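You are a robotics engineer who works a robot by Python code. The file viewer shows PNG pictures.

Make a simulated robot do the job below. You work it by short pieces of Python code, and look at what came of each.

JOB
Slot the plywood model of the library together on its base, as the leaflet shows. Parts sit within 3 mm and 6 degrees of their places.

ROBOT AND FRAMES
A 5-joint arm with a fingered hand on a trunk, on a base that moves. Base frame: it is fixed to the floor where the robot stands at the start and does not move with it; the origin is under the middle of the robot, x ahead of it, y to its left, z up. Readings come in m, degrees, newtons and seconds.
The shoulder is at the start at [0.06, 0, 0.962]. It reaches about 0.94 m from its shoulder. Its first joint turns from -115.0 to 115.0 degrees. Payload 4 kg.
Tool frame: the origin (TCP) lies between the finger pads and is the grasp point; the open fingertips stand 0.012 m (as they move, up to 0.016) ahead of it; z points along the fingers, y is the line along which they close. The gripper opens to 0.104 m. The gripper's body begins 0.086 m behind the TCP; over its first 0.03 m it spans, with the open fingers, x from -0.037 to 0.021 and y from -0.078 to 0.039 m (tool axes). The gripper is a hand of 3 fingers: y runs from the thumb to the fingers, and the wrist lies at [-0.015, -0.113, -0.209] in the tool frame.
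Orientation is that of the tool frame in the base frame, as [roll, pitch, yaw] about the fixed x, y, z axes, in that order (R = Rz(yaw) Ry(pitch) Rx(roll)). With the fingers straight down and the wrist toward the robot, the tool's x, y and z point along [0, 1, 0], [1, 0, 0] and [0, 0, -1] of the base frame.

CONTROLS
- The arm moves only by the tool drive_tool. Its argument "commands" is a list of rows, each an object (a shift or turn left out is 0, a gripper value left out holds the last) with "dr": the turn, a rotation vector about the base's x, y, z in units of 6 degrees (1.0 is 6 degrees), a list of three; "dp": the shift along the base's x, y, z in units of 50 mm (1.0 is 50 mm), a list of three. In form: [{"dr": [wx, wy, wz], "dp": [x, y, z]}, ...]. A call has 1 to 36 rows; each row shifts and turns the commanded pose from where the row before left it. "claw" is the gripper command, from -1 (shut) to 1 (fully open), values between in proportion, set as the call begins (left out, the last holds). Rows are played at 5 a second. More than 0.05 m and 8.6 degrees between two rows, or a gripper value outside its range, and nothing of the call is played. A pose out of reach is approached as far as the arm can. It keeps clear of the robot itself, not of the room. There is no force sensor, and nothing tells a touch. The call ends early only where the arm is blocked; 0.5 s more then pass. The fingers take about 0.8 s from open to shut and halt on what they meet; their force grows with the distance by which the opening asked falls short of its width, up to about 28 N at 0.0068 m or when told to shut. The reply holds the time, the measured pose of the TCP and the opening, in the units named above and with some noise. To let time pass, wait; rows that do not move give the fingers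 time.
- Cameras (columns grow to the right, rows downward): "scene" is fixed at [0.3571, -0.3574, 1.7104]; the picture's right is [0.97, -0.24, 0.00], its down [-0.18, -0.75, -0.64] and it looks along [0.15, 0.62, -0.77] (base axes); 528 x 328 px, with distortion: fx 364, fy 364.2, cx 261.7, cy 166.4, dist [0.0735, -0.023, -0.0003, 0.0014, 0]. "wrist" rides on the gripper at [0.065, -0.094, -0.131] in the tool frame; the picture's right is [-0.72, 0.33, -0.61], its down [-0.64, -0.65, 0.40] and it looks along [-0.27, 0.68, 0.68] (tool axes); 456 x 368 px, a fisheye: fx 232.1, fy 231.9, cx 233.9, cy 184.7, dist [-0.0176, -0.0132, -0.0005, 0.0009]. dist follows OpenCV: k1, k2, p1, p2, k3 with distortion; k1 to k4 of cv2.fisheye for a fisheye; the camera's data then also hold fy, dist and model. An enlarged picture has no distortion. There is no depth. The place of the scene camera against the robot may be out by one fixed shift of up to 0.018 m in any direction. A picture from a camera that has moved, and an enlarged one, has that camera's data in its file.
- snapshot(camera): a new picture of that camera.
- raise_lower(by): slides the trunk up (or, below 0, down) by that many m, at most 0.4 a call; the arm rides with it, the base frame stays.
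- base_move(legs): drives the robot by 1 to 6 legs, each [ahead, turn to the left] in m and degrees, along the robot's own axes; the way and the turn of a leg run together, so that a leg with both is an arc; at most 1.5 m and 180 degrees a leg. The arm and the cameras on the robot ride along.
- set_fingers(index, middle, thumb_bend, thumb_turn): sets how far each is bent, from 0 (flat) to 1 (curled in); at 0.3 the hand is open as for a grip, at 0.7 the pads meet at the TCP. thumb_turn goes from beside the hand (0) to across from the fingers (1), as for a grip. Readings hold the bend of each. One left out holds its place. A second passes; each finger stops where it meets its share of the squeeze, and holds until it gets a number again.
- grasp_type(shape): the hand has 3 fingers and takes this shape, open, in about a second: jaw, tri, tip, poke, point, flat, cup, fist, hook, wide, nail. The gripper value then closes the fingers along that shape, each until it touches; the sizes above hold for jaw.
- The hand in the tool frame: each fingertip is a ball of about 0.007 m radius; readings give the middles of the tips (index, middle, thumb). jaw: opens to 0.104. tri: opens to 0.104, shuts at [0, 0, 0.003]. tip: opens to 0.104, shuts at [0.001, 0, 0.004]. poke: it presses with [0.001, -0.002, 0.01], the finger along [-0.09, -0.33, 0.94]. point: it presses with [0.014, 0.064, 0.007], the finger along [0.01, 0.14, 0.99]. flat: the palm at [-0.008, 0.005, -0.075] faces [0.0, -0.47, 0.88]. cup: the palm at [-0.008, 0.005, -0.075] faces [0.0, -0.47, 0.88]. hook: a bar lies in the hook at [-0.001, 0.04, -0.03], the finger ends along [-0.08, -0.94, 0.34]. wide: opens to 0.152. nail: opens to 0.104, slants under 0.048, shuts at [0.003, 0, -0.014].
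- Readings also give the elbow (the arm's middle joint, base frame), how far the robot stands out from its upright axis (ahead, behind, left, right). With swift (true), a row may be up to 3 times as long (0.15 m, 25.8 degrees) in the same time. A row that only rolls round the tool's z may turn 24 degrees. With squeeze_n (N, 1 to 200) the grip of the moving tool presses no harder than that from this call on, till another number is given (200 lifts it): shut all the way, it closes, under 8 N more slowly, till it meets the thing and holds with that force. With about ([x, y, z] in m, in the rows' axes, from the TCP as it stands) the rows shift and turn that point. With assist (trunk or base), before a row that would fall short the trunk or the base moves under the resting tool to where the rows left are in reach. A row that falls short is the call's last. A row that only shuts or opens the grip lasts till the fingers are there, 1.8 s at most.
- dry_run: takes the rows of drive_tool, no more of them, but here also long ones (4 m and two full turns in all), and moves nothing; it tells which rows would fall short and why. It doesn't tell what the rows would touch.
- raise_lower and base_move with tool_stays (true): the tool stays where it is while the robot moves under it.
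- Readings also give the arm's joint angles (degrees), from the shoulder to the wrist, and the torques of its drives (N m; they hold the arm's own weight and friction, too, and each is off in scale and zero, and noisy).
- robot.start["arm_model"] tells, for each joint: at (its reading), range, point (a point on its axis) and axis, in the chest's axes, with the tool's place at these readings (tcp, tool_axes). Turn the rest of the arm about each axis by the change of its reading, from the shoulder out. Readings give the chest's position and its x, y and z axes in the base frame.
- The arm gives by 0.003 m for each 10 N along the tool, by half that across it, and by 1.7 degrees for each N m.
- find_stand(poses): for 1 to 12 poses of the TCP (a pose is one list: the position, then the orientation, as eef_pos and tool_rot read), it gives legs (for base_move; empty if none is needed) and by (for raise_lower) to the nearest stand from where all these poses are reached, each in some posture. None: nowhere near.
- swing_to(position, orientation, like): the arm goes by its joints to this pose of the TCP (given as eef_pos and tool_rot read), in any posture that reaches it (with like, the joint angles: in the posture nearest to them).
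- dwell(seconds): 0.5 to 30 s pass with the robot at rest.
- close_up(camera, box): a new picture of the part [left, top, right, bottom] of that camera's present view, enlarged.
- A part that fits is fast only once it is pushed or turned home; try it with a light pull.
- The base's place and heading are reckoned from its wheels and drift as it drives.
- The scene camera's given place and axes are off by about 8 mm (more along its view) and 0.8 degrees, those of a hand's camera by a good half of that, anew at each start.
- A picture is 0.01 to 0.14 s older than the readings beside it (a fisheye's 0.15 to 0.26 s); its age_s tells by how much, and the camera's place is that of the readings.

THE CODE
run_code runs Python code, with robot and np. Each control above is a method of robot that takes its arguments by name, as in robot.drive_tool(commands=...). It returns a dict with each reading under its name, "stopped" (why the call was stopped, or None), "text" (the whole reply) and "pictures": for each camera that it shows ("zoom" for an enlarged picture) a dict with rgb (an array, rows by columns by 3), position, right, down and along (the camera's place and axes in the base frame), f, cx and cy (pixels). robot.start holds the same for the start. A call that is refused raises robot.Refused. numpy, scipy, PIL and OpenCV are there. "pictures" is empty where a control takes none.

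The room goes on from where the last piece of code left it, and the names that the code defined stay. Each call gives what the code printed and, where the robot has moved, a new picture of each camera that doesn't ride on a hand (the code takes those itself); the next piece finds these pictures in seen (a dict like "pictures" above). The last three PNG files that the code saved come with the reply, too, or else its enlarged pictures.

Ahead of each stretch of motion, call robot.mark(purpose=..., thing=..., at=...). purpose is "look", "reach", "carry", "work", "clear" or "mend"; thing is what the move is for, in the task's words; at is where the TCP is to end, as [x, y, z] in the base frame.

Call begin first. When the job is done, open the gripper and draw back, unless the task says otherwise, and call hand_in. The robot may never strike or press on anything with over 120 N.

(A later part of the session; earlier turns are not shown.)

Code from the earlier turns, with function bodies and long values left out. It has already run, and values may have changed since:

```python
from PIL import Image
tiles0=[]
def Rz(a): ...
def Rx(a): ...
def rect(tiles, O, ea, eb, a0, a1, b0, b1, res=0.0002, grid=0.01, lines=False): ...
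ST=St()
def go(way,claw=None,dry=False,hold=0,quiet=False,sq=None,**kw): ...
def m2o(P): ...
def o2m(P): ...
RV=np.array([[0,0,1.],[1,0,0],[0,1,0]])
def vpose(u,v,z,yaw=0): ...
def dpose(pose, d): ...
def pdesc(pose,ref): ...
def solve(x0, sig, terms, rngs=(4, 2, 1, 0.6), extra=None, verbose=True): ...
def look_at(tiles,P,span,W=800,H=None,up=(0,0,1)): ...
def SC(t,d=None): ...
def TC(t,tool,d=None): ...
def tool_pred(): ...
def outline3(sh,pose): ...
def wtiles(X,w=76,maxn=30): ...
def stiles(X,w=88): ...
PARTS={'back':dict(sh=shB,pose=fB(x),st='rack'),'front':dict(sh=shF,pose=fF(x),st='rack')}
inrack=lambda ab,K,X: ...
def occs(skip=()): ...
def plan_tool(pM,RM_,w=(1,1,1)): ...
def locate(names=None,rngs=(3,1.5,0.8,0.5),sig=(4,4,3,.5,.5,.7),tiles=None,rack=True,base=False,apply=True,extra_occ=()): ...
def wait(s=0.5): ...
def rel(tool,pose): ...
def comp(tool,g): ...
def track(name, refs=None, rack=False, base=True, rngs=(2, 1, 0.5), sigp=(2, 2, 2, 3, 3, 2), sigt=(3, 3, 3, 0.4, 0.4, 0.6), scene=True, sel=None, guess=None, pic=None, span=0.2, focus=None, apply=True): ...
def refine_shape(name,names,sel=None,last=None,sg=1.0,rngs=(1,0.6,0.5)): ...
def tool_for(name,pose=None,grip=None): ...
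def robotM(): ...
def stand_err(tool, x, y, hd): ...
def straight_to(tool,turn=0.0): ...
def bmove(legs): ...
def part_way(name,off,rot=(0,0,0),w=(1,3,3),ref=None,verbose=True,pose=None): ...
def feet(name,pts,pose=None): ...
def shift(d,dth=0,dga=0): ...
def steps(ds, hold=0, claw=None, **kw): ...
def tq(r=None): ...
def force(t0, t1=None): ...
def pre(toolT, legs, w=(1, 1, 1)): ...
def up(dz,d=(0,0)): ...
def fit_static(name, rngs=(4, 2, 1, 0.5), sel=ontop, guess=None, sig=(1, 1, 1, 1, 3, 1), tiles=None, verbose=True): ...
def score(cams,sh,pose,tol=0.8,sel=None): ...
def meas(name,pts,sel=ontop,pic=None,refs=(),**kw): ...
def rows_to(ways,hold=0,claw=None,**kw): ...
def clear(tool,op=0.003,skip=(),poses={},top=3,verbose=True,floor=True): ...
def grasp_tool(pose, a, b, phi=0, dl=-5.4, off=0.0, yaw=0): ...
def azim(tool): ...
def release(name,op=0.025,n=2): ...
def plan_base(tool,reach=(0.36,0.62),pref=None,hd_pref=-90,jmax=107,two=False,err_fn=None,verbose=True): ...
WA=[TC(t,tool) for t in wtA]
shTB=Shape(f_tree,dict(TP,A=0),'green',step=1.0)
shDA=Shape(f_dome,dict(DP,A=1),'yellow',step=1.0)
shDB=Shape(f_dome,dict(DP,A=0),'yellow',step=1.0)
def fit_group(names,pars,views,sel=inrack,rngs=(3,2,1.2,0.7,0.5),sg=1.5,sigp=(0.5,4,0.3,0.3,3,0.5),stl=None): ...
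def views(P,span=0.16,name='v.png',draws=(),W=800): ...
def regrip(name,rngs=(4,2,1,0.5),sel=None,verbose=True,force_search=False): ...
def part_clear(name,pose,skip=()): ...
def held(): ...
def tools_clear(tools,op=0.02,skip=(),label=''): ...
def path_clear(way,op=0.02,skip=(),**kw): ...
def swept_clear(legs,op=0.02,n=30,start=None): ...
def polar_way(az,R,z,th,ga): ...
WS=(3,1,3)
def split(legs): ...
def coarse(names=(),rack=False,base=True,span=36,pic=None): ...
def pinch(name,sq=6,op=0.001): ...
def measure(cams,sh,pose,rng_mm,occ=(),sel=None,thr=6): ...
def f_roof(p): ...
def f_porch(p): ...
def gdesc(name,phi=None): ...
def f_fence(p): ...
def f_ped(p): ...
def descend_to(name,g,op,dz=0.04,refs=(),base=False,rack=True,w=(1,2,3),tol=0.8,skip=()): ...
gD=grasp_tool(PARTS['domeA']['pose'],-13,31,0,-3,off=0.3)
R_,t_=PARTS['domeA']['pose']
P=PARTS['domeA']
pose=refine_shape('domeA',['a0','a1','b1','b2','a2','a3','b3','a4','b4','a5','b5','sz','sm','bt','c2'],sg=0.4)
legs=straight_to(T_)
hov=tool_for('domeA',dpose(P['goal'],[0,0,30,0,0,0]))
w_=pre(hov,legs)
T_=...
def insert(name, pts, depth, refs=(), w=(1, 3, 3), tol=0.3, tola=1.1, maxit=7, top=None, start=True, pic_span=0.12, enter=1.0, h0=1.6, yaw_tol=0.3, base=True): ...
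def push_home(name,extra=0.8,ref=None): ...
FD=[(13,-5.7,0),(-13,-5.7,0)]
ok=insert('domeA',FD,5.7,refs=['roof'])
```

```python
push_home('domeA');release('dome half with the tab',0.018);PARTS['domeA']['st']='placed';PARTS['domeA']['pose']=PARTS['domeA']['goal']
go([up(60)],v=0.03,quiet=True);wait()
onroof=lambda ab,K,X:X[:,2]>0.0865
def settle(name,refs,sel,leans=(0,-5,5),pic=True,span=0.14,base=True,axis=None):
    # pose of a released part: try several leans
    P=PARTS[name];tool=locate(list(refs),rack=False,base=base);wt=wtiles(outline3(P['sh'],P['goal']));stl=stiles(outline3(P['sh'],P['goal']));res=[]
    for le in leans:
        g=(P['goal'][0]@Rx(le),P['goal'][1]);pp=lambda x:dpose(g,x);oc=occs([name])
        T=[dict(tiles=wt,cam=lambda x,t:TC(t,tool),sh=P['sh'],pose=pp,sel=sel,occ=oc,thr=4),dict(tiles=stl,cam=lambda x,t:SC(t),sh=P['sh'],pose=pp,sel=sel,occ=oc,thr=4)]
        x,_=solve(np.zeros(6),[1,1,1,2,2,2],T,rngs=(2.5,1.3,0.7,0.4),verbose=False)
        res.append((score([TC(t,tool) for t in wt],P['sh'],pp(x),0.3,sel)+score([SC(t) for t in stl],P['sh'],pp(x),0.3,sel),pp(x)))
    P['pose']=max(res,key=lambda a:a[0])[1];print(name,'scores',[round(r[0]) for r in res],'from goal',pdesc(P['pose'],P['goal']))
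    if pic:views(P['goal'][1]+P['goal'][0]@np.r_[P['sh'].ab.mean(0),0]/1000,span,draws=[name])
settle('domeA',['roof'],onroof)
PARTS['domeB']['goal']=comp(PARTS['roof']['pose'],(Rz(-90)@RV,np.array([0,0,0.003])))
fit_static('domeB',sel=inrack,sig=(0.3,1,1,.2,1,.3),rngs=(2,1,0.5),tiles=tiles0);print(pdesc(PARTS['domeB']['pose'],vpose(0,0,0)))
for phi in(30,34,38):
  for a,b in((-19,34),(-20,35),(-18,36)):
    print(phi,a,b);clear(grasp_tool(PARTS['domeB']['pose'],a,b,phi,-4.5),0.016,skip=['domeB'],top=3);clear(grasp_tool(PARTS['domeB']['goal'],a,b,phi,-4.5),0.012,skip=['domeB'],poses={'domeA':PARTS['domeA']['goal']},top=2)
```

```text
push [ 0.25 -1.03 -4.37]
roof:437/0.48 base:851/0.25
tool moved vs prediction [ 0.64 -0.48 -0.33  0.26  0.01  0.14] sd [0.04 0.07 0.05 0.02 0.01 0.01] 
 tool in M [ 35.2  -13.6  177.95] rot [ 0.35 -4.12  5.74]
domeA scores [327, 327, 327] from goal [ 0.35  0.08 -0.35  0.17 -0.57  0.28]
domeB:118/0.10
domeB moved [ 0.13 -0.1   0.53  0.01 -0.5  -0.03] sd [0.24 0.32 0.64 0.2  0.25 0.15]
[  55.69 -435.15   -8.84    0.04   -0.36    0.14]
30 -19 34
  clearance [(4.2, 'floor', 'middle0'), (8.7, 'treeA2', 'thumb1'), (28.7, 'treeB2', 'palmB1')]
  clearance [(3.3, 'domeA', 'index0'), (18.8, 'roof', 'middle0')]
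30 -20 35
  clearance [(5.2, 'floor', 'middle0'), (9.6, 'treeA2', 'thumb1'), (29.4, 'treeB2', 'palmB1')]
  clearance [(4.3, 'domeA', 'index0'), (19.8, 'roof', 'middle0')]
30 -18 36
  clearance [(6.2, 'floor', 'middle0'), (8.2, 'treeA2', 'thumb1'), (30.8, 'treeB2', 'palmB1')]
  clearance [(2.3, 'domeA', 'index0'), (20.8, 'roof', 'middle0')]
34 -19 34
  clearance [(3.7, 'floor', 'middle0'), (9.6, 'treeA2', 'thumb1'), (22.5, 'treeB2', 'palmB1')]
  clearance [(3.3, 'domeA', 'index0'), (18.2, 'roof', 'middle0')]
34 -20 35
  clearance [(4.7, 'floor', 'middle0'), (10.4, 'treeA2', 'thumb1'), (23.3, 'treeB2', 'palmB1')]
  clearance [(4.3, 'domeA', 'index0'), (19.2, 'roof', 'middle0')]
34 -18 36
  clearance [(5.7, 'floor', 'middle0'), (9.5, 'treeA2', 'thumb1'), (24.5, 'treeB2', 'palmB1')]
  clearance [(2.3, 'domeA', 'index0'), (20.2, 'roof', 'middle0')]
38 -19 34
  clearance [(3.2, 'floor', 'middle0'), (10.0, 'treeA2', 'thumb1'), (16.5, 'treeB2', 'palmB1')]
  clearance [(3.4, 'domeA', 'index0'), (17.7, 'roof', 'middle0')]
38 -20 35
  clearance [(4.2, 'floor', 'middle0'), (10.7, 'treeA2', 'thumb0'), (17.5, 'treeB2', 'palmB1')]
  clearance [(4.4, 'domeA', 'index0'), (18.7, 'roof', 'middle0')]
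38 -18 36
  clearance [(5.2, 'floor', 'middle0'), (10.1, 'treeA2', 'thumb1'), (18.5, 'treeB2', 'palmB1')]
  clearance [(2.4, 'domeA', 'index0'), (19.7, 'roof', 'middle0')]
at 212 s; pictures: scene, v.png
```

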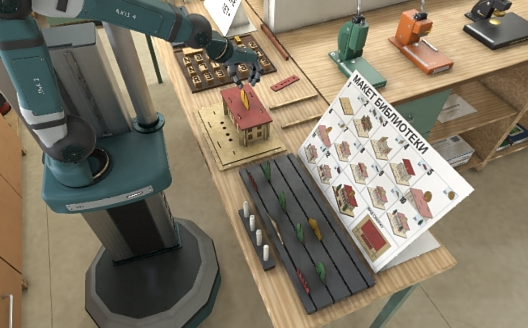

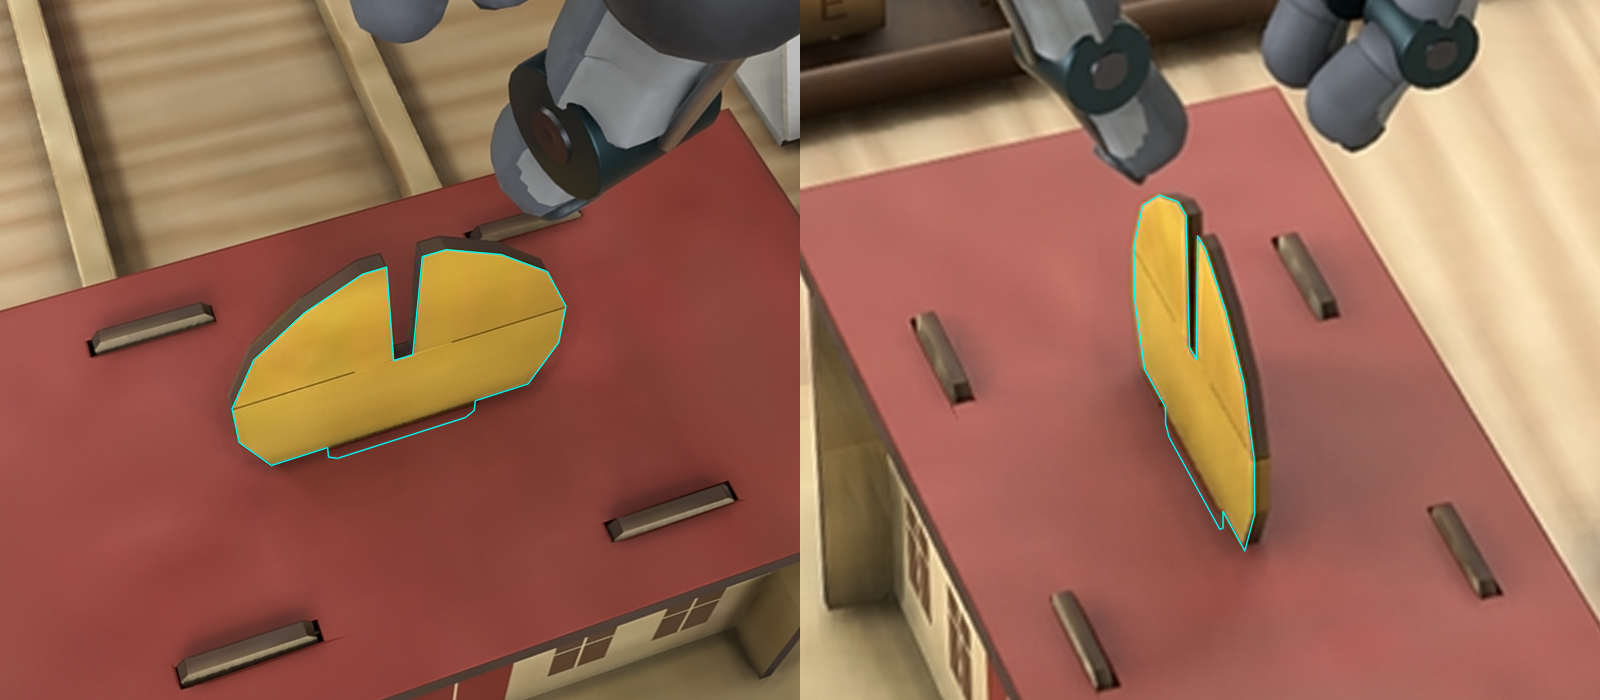

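```python
PARTS['domeB']['phi']=32;PARTS['domeB']['ref']=(0,0,0)
gD=grasp_tool(PARTS['domeB']['pose'],-19,34.5,32,-4.5,off=0.3)
legs=plan_base(gD,reach=(0.38,0.6),pref=0.46,jmax=99)
robot.mark(purpose='reach',thing='second dome half',at=[float(a) for a in m2o(gD[1])])
if swept_clear(legs,0.018)>20:
    bmove(split(legs))
    w_,e=plan_tool(np.r_[gD[1][:2],0.122],gD[0]);print(e)
    if path_clear([w_],0.018)>25:
        go([w_],quiet=True);wait()
        tool=coarse(['domeB','treeB1','treeB2','treeA2'],rack=True,base=False,span=24)
        track('domeB',refs=['treeB1','treeA2','treeB2'],rack=True,base=False,sel=inrack,pic=True,span=0.2,focus=[0.03,-0.435,0.03],sigp=(.3,1,.5,.3,1,.5),scene=False)
        print(pdesc(PARTS['domeB']['pose'],vpose(0,0,0)))
```

```text
legs [[0.693, 1.729], [0.042, 25.894]] cost 1.58 from [ -0.43   -0.015 -95.95 ] to [ -0.485  -0.747 -68.327] err,reach,J1 [  0.      0.452 -99.003] margins leg/table/back [0.04, 0.084, 0.168]
   drive hand clearance (36.3, [33.0, -36.0, 178.0]) part None largest u 33
base planned [ -0.4855  -0.747  -68.3273] reckoned [ -0.4851  -0.7469 -68.2646]
t 218.2 p [ 0.4652 -0.076   1.0519] dp(mm) [ 2.14  2.38 -3.12] dR [ 0.04 -0.13  0.17] open 0.0171 J [-101.8, -1.1, 123.7, 16.1, -0.2] tq [0.0, -10.93, -8.07, -0.67, -0.11] chest [0.0793, -0.3419, 1.0711]
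[0.0051 0.003  0.007 ]
   arm path hand clearance (47.3, [53.0, -456.0, 123.0]) part None largest u 56
coarse shift [-6.  0.  0.] peak 7415 next 1002
domeB:118/0.31 treeB1:196/0.18 treeB2:186/0.31 treeA2:263/0.22 rack:826/0.70
tool moved vs prediction [-0.01  1.11  0.84 -0.49 -0.12  0.16] sd [0.04 0.04 0.05 0.03 0.03 0.01] 
 tool in M [  49.81 -453.06  122.84] rot [31.55 -4.76 -0.8 ]
w:122/0.15 treeB1:189/0.14 treeA2:262/0.24 treeB2:191/0.19 rack:757/0.70
tool vs pred [ 0.02 -0.11 -0.14  0.04  0.02  0.01]  part vs pred [-0.09  0.03  0.46 -0.01 -0.3  -0.04] sd [0.18 0.11 0.27 0.24 0.19 0.11]
tool M [  49.83 -453.17  122.7 ] rot [31.6  -4.73 -0.81] | part [  20.49 -434.72  -93.6    -0.37   -0.64   89.57] (from goal)
[  55.6  -435.12   -8.38    0.03   -0.65    0.11]
at 221 s; pictures: scene, t.png
```

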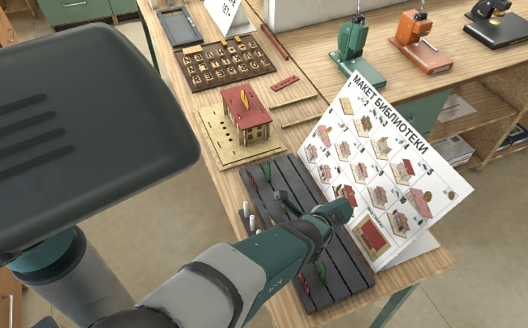

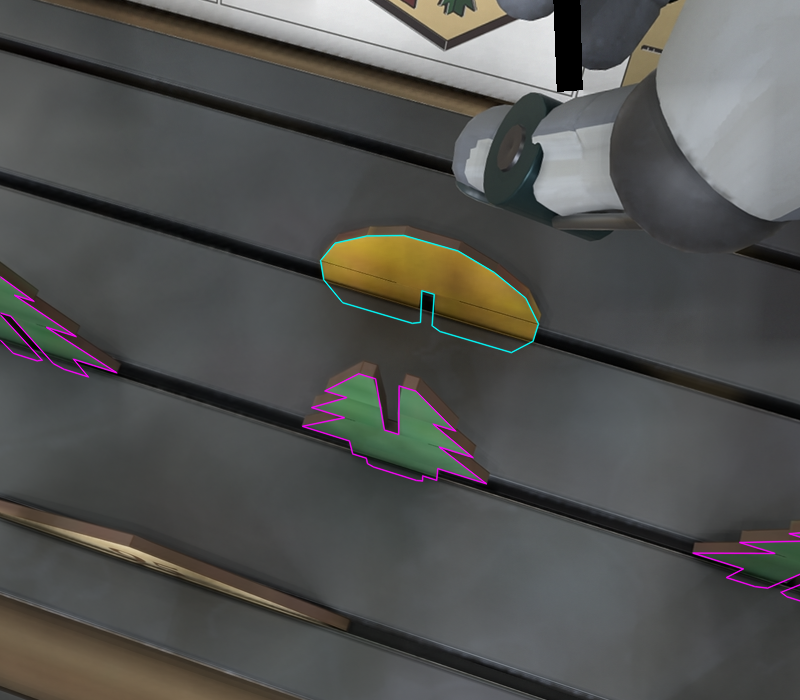

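```python
PARTS['domeB']['pose']=vpose(55.4,-435.1,-8.1)
gD=grasp_tool(PARTS['domeB']['pose'],-19,34.5,32,-4.5,off=0.3)
d=descend_to('domeB',gD,0.018,refs=['treeB1','treeB2','treeA2'],w=(1,1,1))
pinch('domeB')
robot.mark(purpose='carry',thing='second dome half',at=[float(a) for a in m2o(tool_for('domeB')[1])])
go([shift([0,0,20]),shift([0,0,170])],v=0.035,blend=0.01,quiet=True);wait();PARTS['domeB']['score']=0.5;regrip('domeB')
R_,t_=PARTS['domeB']['pose']
Image.fromarray(rect([TC(t,ST.last['tool']) for t in ST.last['wt']],t_-R_[:,2]*0.0015,-R_[:,0],R_[:,1],-0.04,0.04,-0.012,0.056,res=0.0001,grid=0.005)).save('b.png')
```

```text
left over [-0.22 -0.13 -0.3 ]
   arm path hand clearance (5.2, [56.0, -454.0, 26.0]) part None largest u 56
domeB:51/1.79 treeB1:194/0.25 treeB2:193/0.36 treeA2:270/0.53 rack:685/0.93
tool moved vs prediction [ 0.17  1.64  0.41 -0.06  0.04  0.1 ] sd [0.01 0.01 0.04 0.02 0.02 0.01] 
 tool in M [  55.87 -452.46   26.81] rot [31.7  -4.53 -1.42]
off [0.17 1.64 0.41]
pinched 0.0 [0.7, 0.7, 0.69, 1.0] [[0.0048, 0.0059, 0.0039], [-0.0105, 0.0069, 0.005], [0.0002, -0.0074, 0.0025]]
score 0.64 grip: rot about pinch,side,along [ 2.    3.53 -0.32] TCP in part [-17.02  35.24  -0.14] 0.0 [0.7, 0.7, 0.7, 1.0] [[0.0048, 0.0059, 0.0039], [-0.0096, 0.006, 0.0039], [0.0002, -0.0074, 0.0025]]
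at 227 s; pictures: scene, g.png, b.png
```

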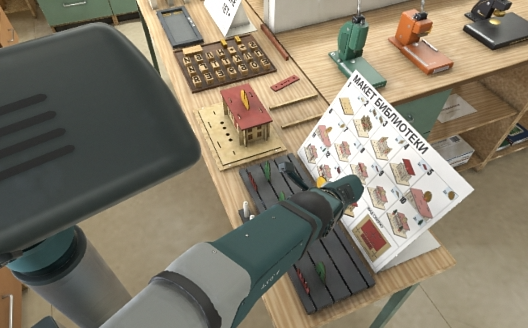

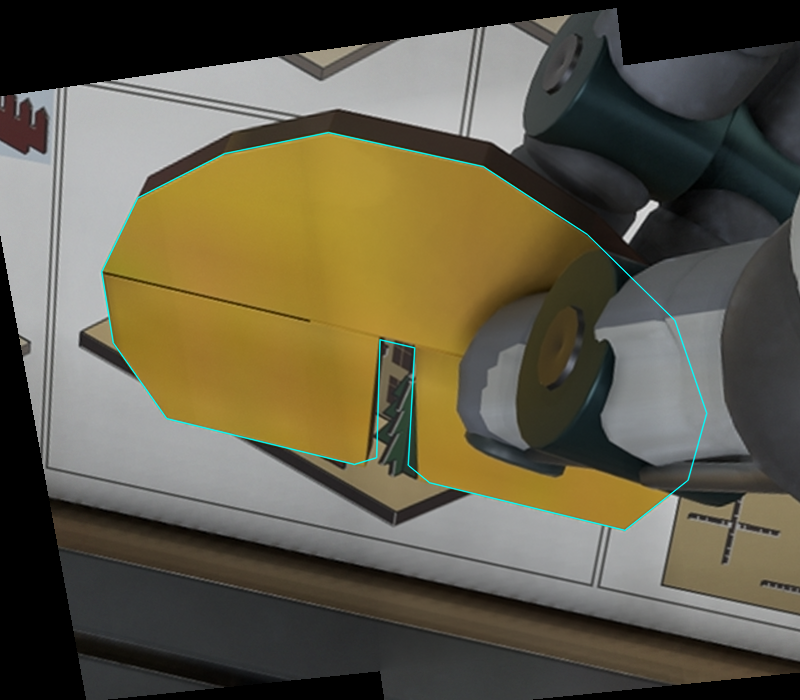

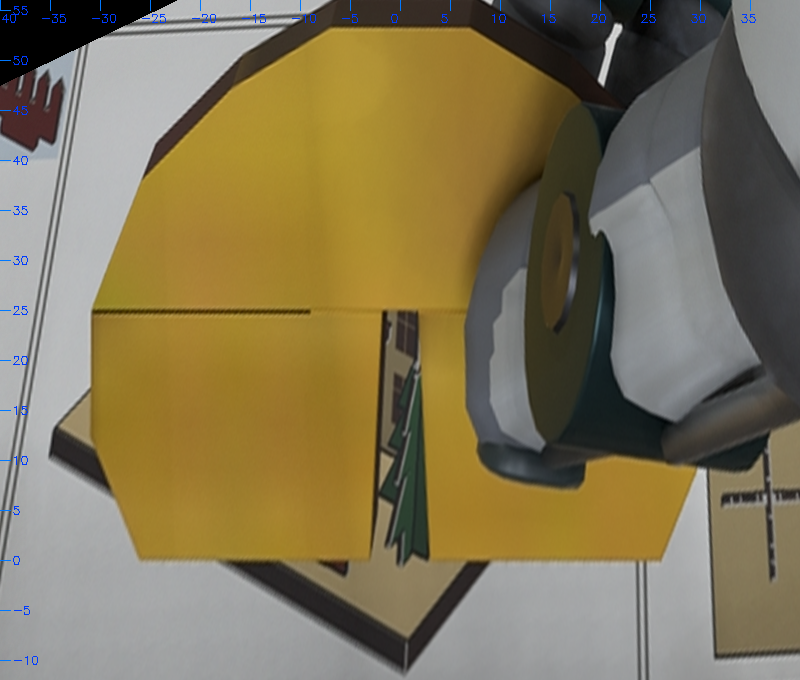

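```python
shDB.par.update(c=1.2,cz=24.4,sz=25);shDB.build();shTB.par.update(c=1.2,cz=shTB.par['sz']-0.6);shTB.build()
def scale_legs(legs): return [(L*(0.985 if L<0 else 1.008),t) for L,t in legs]
def carry_cross(name,dz,refs,zvia,pref=0.635,reach=(0.4,0.645),vias=((8,0.56),(-14,0.59)),minc=15):
    P=PARTS[name];T_=tool_for(name);print(azim(T_))
    legs=plan_base(T_,reach=reach,pref=pref,jmax=99)
    hov=tool_for(name,dpose(P['goal'],[0,0,dz,0,0,0]));w_=pre(hov,legs)
    way=[polar_way(a,R,zvia,w_[1],w_[2]) for a,R in vias]+[w_]
    if min(path_clear(way,0.003,polar=True,blend=0.05),swept_clear(legs,0.003,start=w_))<minc:raise RuntimeError('too close')
    go(way,polar=True,blend=0.05,v=0.045,w=7,quiet=True);bmove(split(scale_legs(legs)))
    tool=coarse(refs,span=45);regrip(name)
    T_=tool_for(name);print('stand',stand_err(T_,*robotM()))
carry_cross('domeB',78,['roof','domeA'],0.2)
track('domeB',refs=['roof','domeA'],pic=True,span=0.2,focus=[0.035,0,0.14])
part_way('domeB',[0,0,56],w=WS)
```

```text
(np.float64(-59.08712492359081), np.float64(48.87856796426177))
legs [[0.0, -21.212], [-1.479, -6.915]] cost 1.30 from [ -0.489  -0.747 -67.997] to [ -0.421   0.73  -96.123] err,reach,J1 [  0.      0.638 -37.238] margins leg/table/back [0.049, 0.068, 0.169]
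   arm path hand clearance (119.8, [57.0, -457.0, 197.0]) part (99.5, 'treeA2', [57.0, -457.0, 197.0]) largest u 242
   drive hand clearance (49.7, [18.0, -0.0, 198.0]) part (23.8, 'domeA', [18.0, -0.0, 198.0]) largest u 236
base planned [ -0.4218   0.7077 -96.1233] reckoned [ -0.425    0.691  -96.4671]
t 239.7 p [0.499  0.4156 1.0701] dp(mm) [ 1.43  1.88 -4.36] dR [-0.07  0.06  0.22] open 0.0 J [-37.5, 49.2, 51.2, 30.7, 41.7] tq [-0.18, -24.22, -8.95, -0.77, -0.13] chest [-0.0152, 1.0942, 1.0714]
coarse shift [ 6.  19.5  0. ] peak 10556 next 5369
roof:394/0.20 domeA:0/0.00 base:596/0.25
tool moved vs prediction [ 1.61 -1.14 -0.62  0.72  0.25  0.46] sd [0.05 0.06 0.06 0.02 0.02 0.01] 
 tool in M [ 17.17 -23.56 197.87] rot [ 21.14 -25.45 -87.97]
score 0.72 grip: rot about pinch,side,along [ 2.07  3.26 -0.37] TCP in part [-17.26  35.11  -0.24] 0.0 [0.7, 0.7, 0.7, 1.0] [[0.0045, 0.005, 0.0035], [-0.0096, 0.006, 0.0039], [0.0002, -0.0074, 0.0025]]
stand (np.float64(-1.2437627120982313), np.float64(0.6172457846011359), np.float64(-38.43660580521228))
w:189/0.22 s:125/0.49 roof:389/0.25 domeA:0/0.00 base:254/0.17
tool vs pred [-0.17  0.25  0.05 -0.09 -0.03 -0.12]  part vs pred [-0.22  0.56  0.71 -0.25 -0.14  0.03] sd [0.04 0.07 0.09 0.05 0.1  0.06]
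tool M [ 17.   -23.31 197.93] rot [ 21.07 -25.58 -88.06] | part [ -1.09 -22.44  78.29   0.07  -0.09  -0.16] (from goal)
plan: off [0, 0, 56] orientation left over [ 0.06 -0.87  0.13] th,ga 130.71 42.57
at 240 s; pictures: scene, g.png, t.png
```

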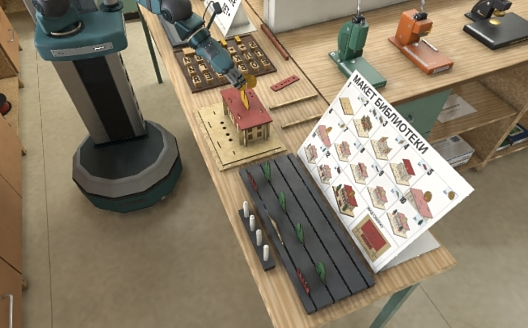

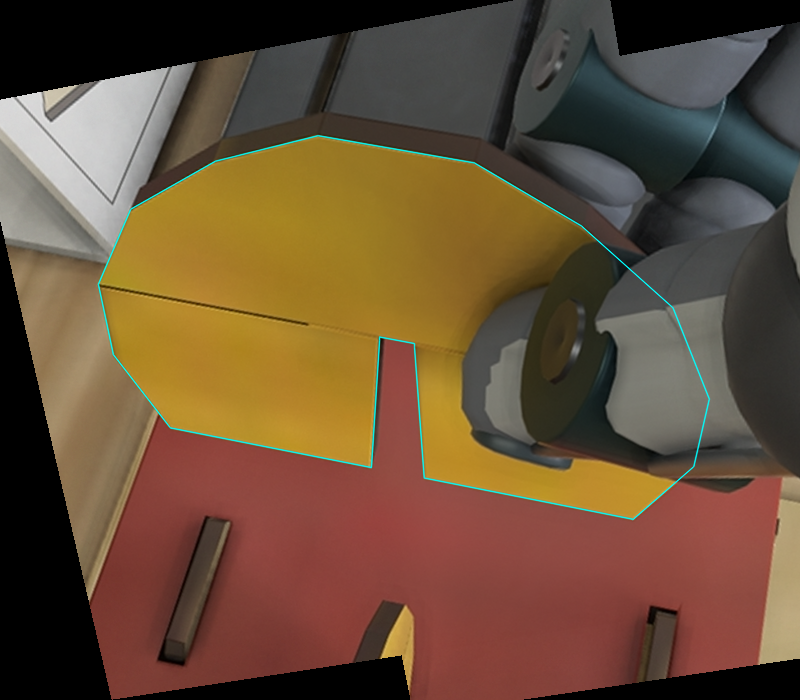

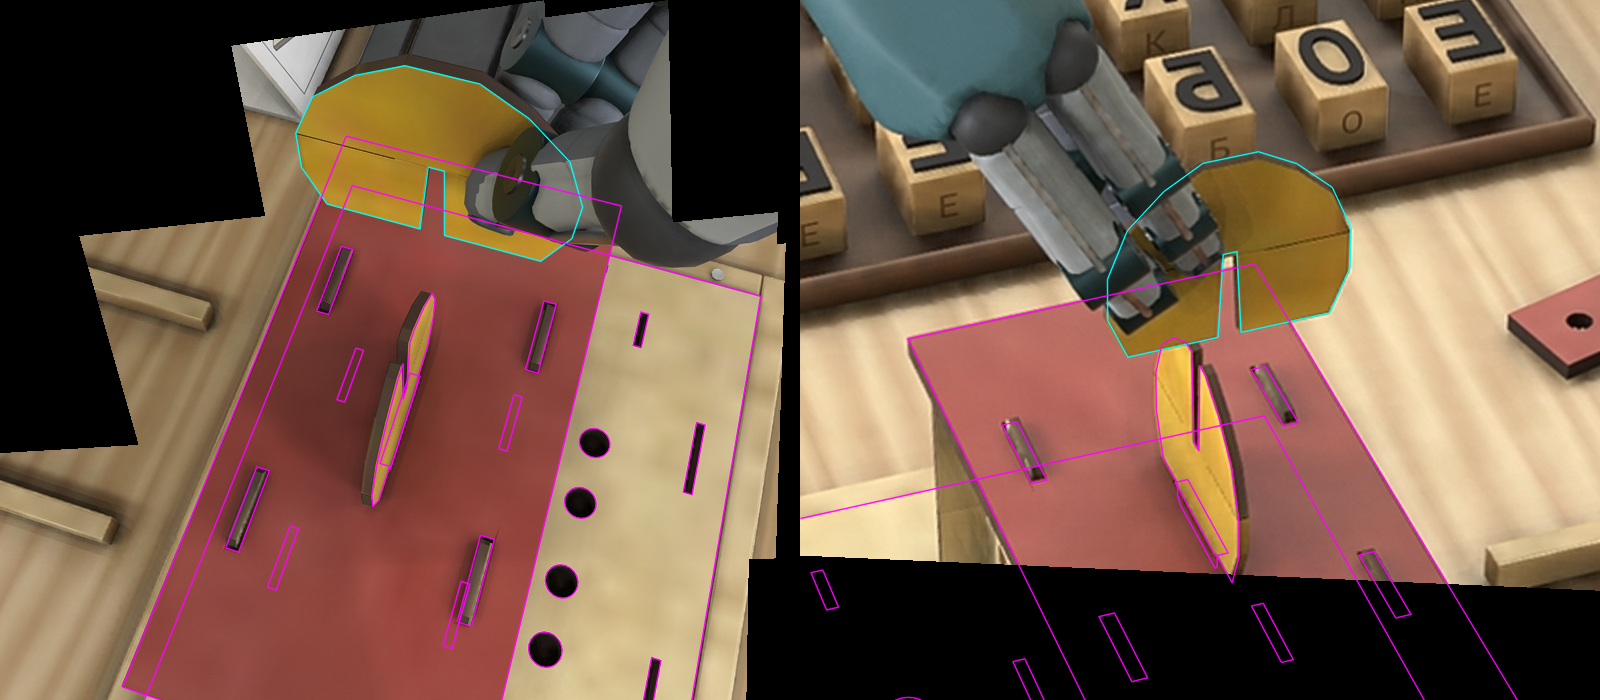

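```python
def cross_in(name,other,top,cross,refs,sel,w=WS,span=0.13):
    P=PARTS[name];O_=PARTS[other];c=O_['pose'][1]+O_['pose'][0]@[0,cross/1000,0];off=(c-P['goal'][1])*1000;off[2]=0;print('crossing at',off.round(2))
    go([part_way(name,off+[0,0,top+16],w=w,verbose=False),part_way(name,off+[0,0,top+3],w=w)],v=0.018,blend=0.006,quiet=True);wait();regrip(name)
    pts=[(0,0,0),(0,cross,0)];foc=c+[0,0,0.015]
    track(name,refs=refs,sel=sel,rngs=(2.5,1.3,0.7,0.4));d=feet(name,pts)
    go([part_way(name,off+[0,0,top-4],w=w,verbose=False),part_way(name,off+[0,0,cross+3.5],w=w)],v=0.01,quiet=True)
    for it in range(3):
        d=meas(name,pts,sel=sel,refs=refs,pic=True,span=span,focus=foc);e=np.array([d[0,0]-off[0],d[1,1]-off[1],0]);print('>> error at the crossing',e.round(2),'height',round(d[0,2]-cross,2))
        if np.abs(e).max()<0.7:return e
        steps([-0.85*e])
    return e
e=cross_in('domeB','domeA',53.3,24.7,['roof'],onroof)
```

```text
crossing at [0.16 0.01 0.  ]
plan: off [ 0.158   0.0078 56.3   ] orientation left over [ 0.06 -0.88  0.13] th,ga 130.71 42.58
score 0.69 grip: rot about pinch,side,along [ 1.98  3.33 -0.31] TCP in part [-17.34  35.3   -0.44] 0.0 [0.7, 0.7, 0.7, 1.0] [[0.0045, 0.005, 0.0035], [-0.0096, 0.006, 0.0039], [0.0002, -0.0074, 0.0025]]
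w:181/0.14 s:119/0.24 roof:343/0.12 base:259/0.15
tool vs pred [-0.49  0.08  0.2  -0.08  0.07  0.14]  part vs pred [-0.1   0.28  0.31 -0.11 -0.1  -0.05] sd [0.05 0.06 0.08 0.05 0.11 0.06]
tool M [ 17.3   -0.86 175.89] rot [ 21.64 -26.11 -87.52] | part [-0.25 -0.29 55.85  0.15 -0.67  0.27] (from goal)
  offsets from goal at [(0, 0, 0), (0, 24.7, 0)] : [[-0.25, -0.29, 55.85], [-0.54, -0.35, 55.85]]
plan: off [ 0.158   0.0078 28.2   ] orientation left over [ 0.07 -0.94  0.14] th,ga 130.5 42.83
w:158/0.13 s:96/0.66 roof:345/0.15 base:237/0.17
tool vs pred [ 0.34  0.29 -0.59  0.09  0.28  0.2 ]  part vs pred [ 0.1  -0.34 -0.45  0.13 -0.01  0.02] sd [0.05 0.07 0.09 0.05 0.13 0.07]
tool M [ 17.88  -0.18 147.56] rot [ 21.66 -26.07 -87.47] | part [ 0.44  0.16 27.08  0.3  -0.67  0.35] (from goal)
  offsets from goal at [(0, 0, 0), (0, 24.7, 0)] : [[0.44, 0.16, 27.08], [0.15, 0.03, 27.07]]
>> error at the crossing [0.28 0.02 0.  ] height 2.38
at 243 s; pictures: scene, g.png, t.png
```

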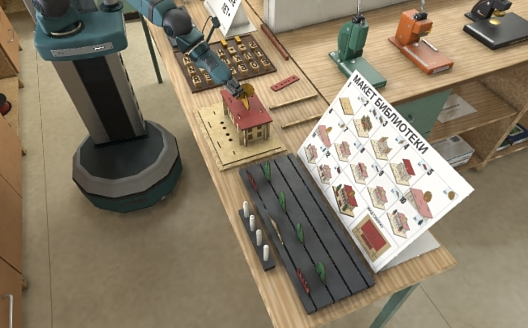

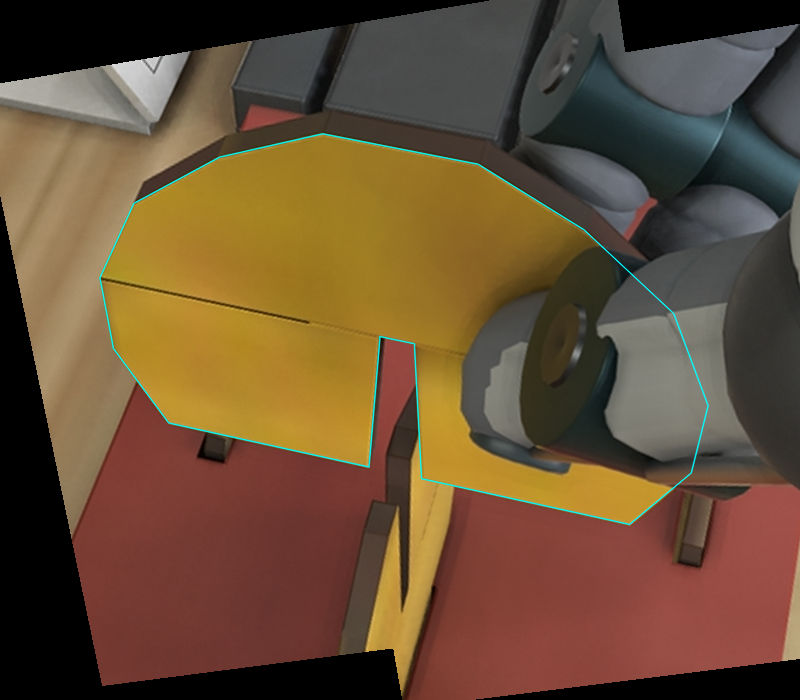

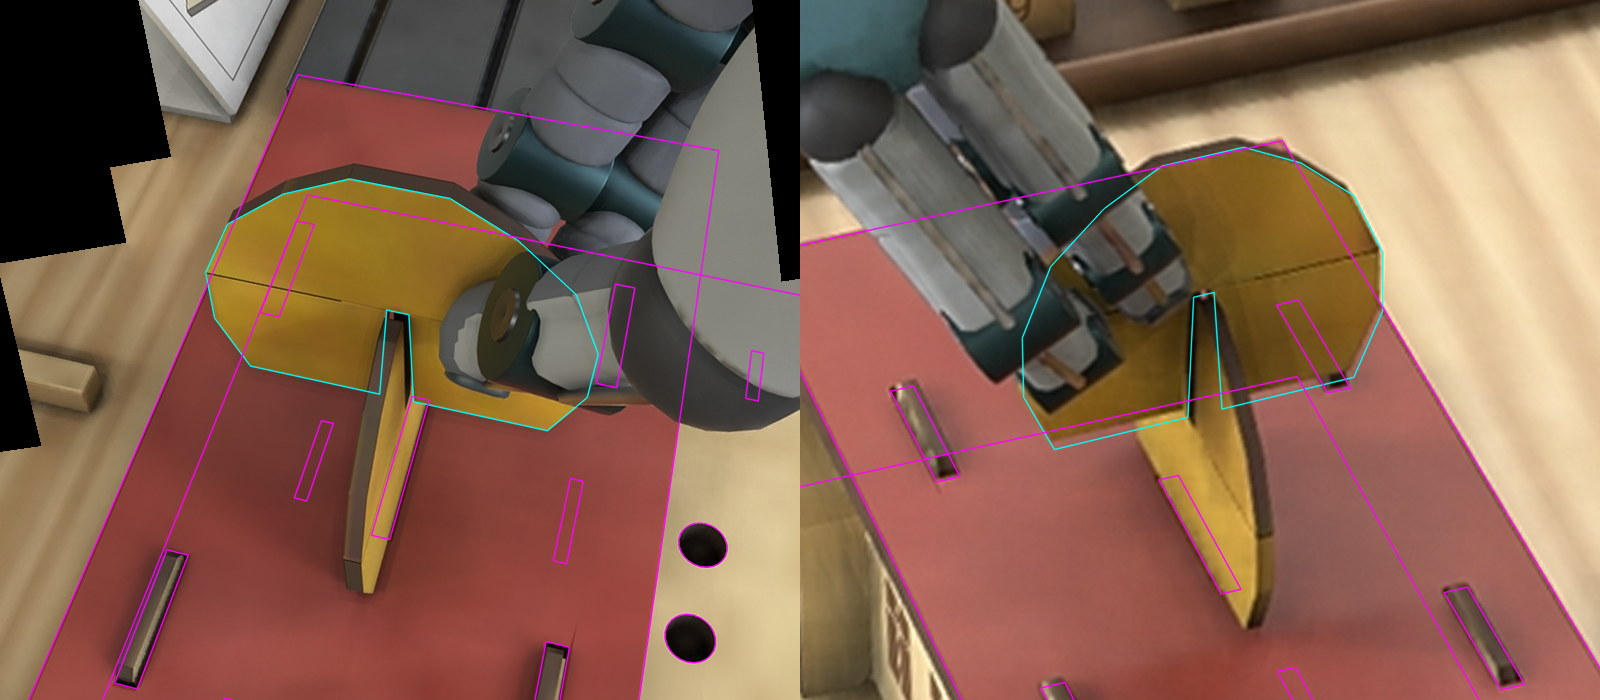

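```python
t0=tq()
steps([[-0.1,0,-2.5],[-0.1,0,-5.5],[-0.1,0,-10],[0,0,-16],[0,0,-22],[0,0,-25.5]])
d=meas('domeB',[(0,0,0),(0,25,0)],sel=onroof,refs=['roof'],pic='raw',span=0.13,focus=[0.035,0,0.115]);print(force(t0));gdesc('domeB')
```

```text
w:142/0.13 s:72/0.42 roof:358/0.18 base:230/0.18
tool vs pred [-0.07 -0.1   0.22 -0.01  0.01  0.04]  part vs pred [ 0.09 -0.1  -0.09  0.01  0.09 -0.04] sd [0.05 0.07 0.09 0.05 0.14 0.07]
tool M [ 17.81  -0.28 122.28] rot [ 21.65 -26.07 -87.43] | part [ 0.4  -0.04  1.67  0.29 -0.58  0.35] (from goal)
  offsets from goal at [(0, 0, 0), (0, 25, 0)] : [[0.4, -0.04, 1.67], [0.14, -0.17, 1.67]]
[-0.1  0.  -0. ]
grip: rot about pinch,side,along [ 1.99  3.32 -0.38] TCP in part [-17.42  35.53  -0.6 ] 0.0 [0.7, 0.7, 0.7, 1.0] [[0.0045, 0.005, 0.0035], [-0.0096, 0.006, 0.0039], [0.0002, -0.0074, 0.0025]]
at 245 s; pictures: scene, t.png
```

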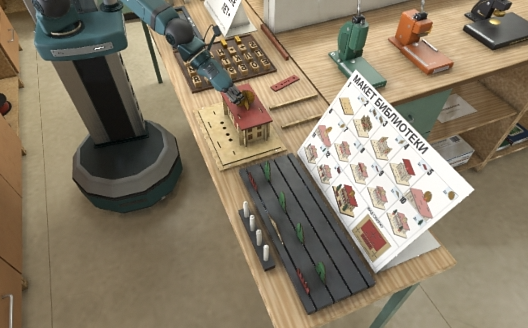

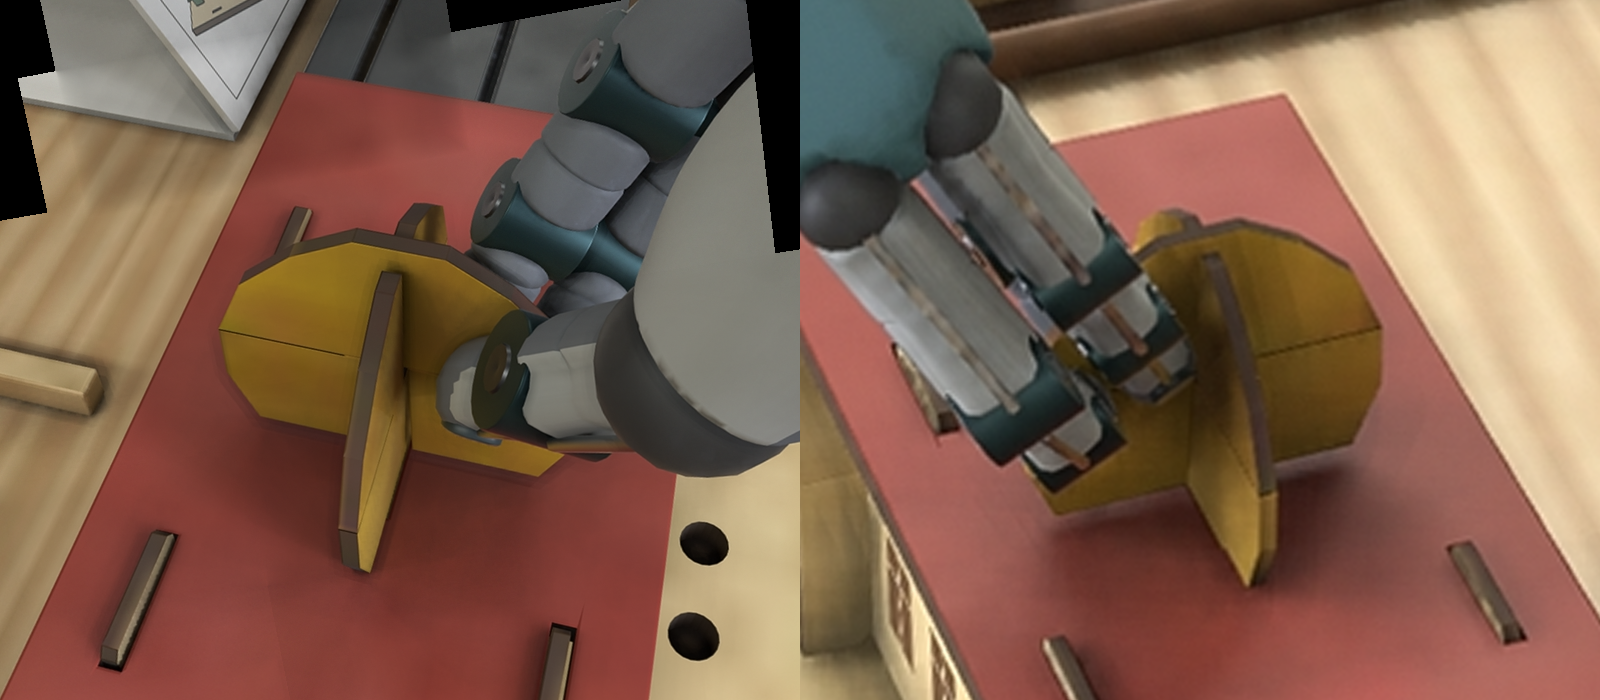

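```python
steps([[-0.2,0,-2.0]],hold=1);release('second dome half',0.016);PARTS['domeB']['st']='placed';PARTS['domeB']['pose']=PARTS['domeB']['goal']
go([shift([-22,0,25]),shift([-40,0,62])],v=0.03,blend=0.01,quiet=True);wait()
settle('domeB',['roof'],onroof,leans=(0,))
cs_=stiles(np.array([[-0.09,v,z] for v in(-0.325,-0.46) for z in(-0.01,0.075)]))
c=look_at([SC(t) for t in cs_],[-0.09,-0.392,0.03],0.15,1100,1300);Image.fromarray(c['rgb']).save('a.png');CV=c
c=look_at(WA,[-0.09,-0.35,0.03],0.13,1000,800,up=(1,0,0));Image.fromarray(c['rgb']).save('b.png');CW=c
```

```text
roof:436/0.39 base:573/0.11
tool moved vs prediction [-0.15 -0.56  0.67  0.04 -0.31 -0.19] sd [0.05 0.05 0.05 0.02 0.02 0.01] 
 tool in M [-22.55  -0.84 182.95] rot [ 21.4  -26.97 -90.05]
domeB scores [170] from goal [-0.6   0.03 -0.51 -0.14 -0.24  0.45]
at 249 s; pictures: scene, v.png, a.png, b.png
```

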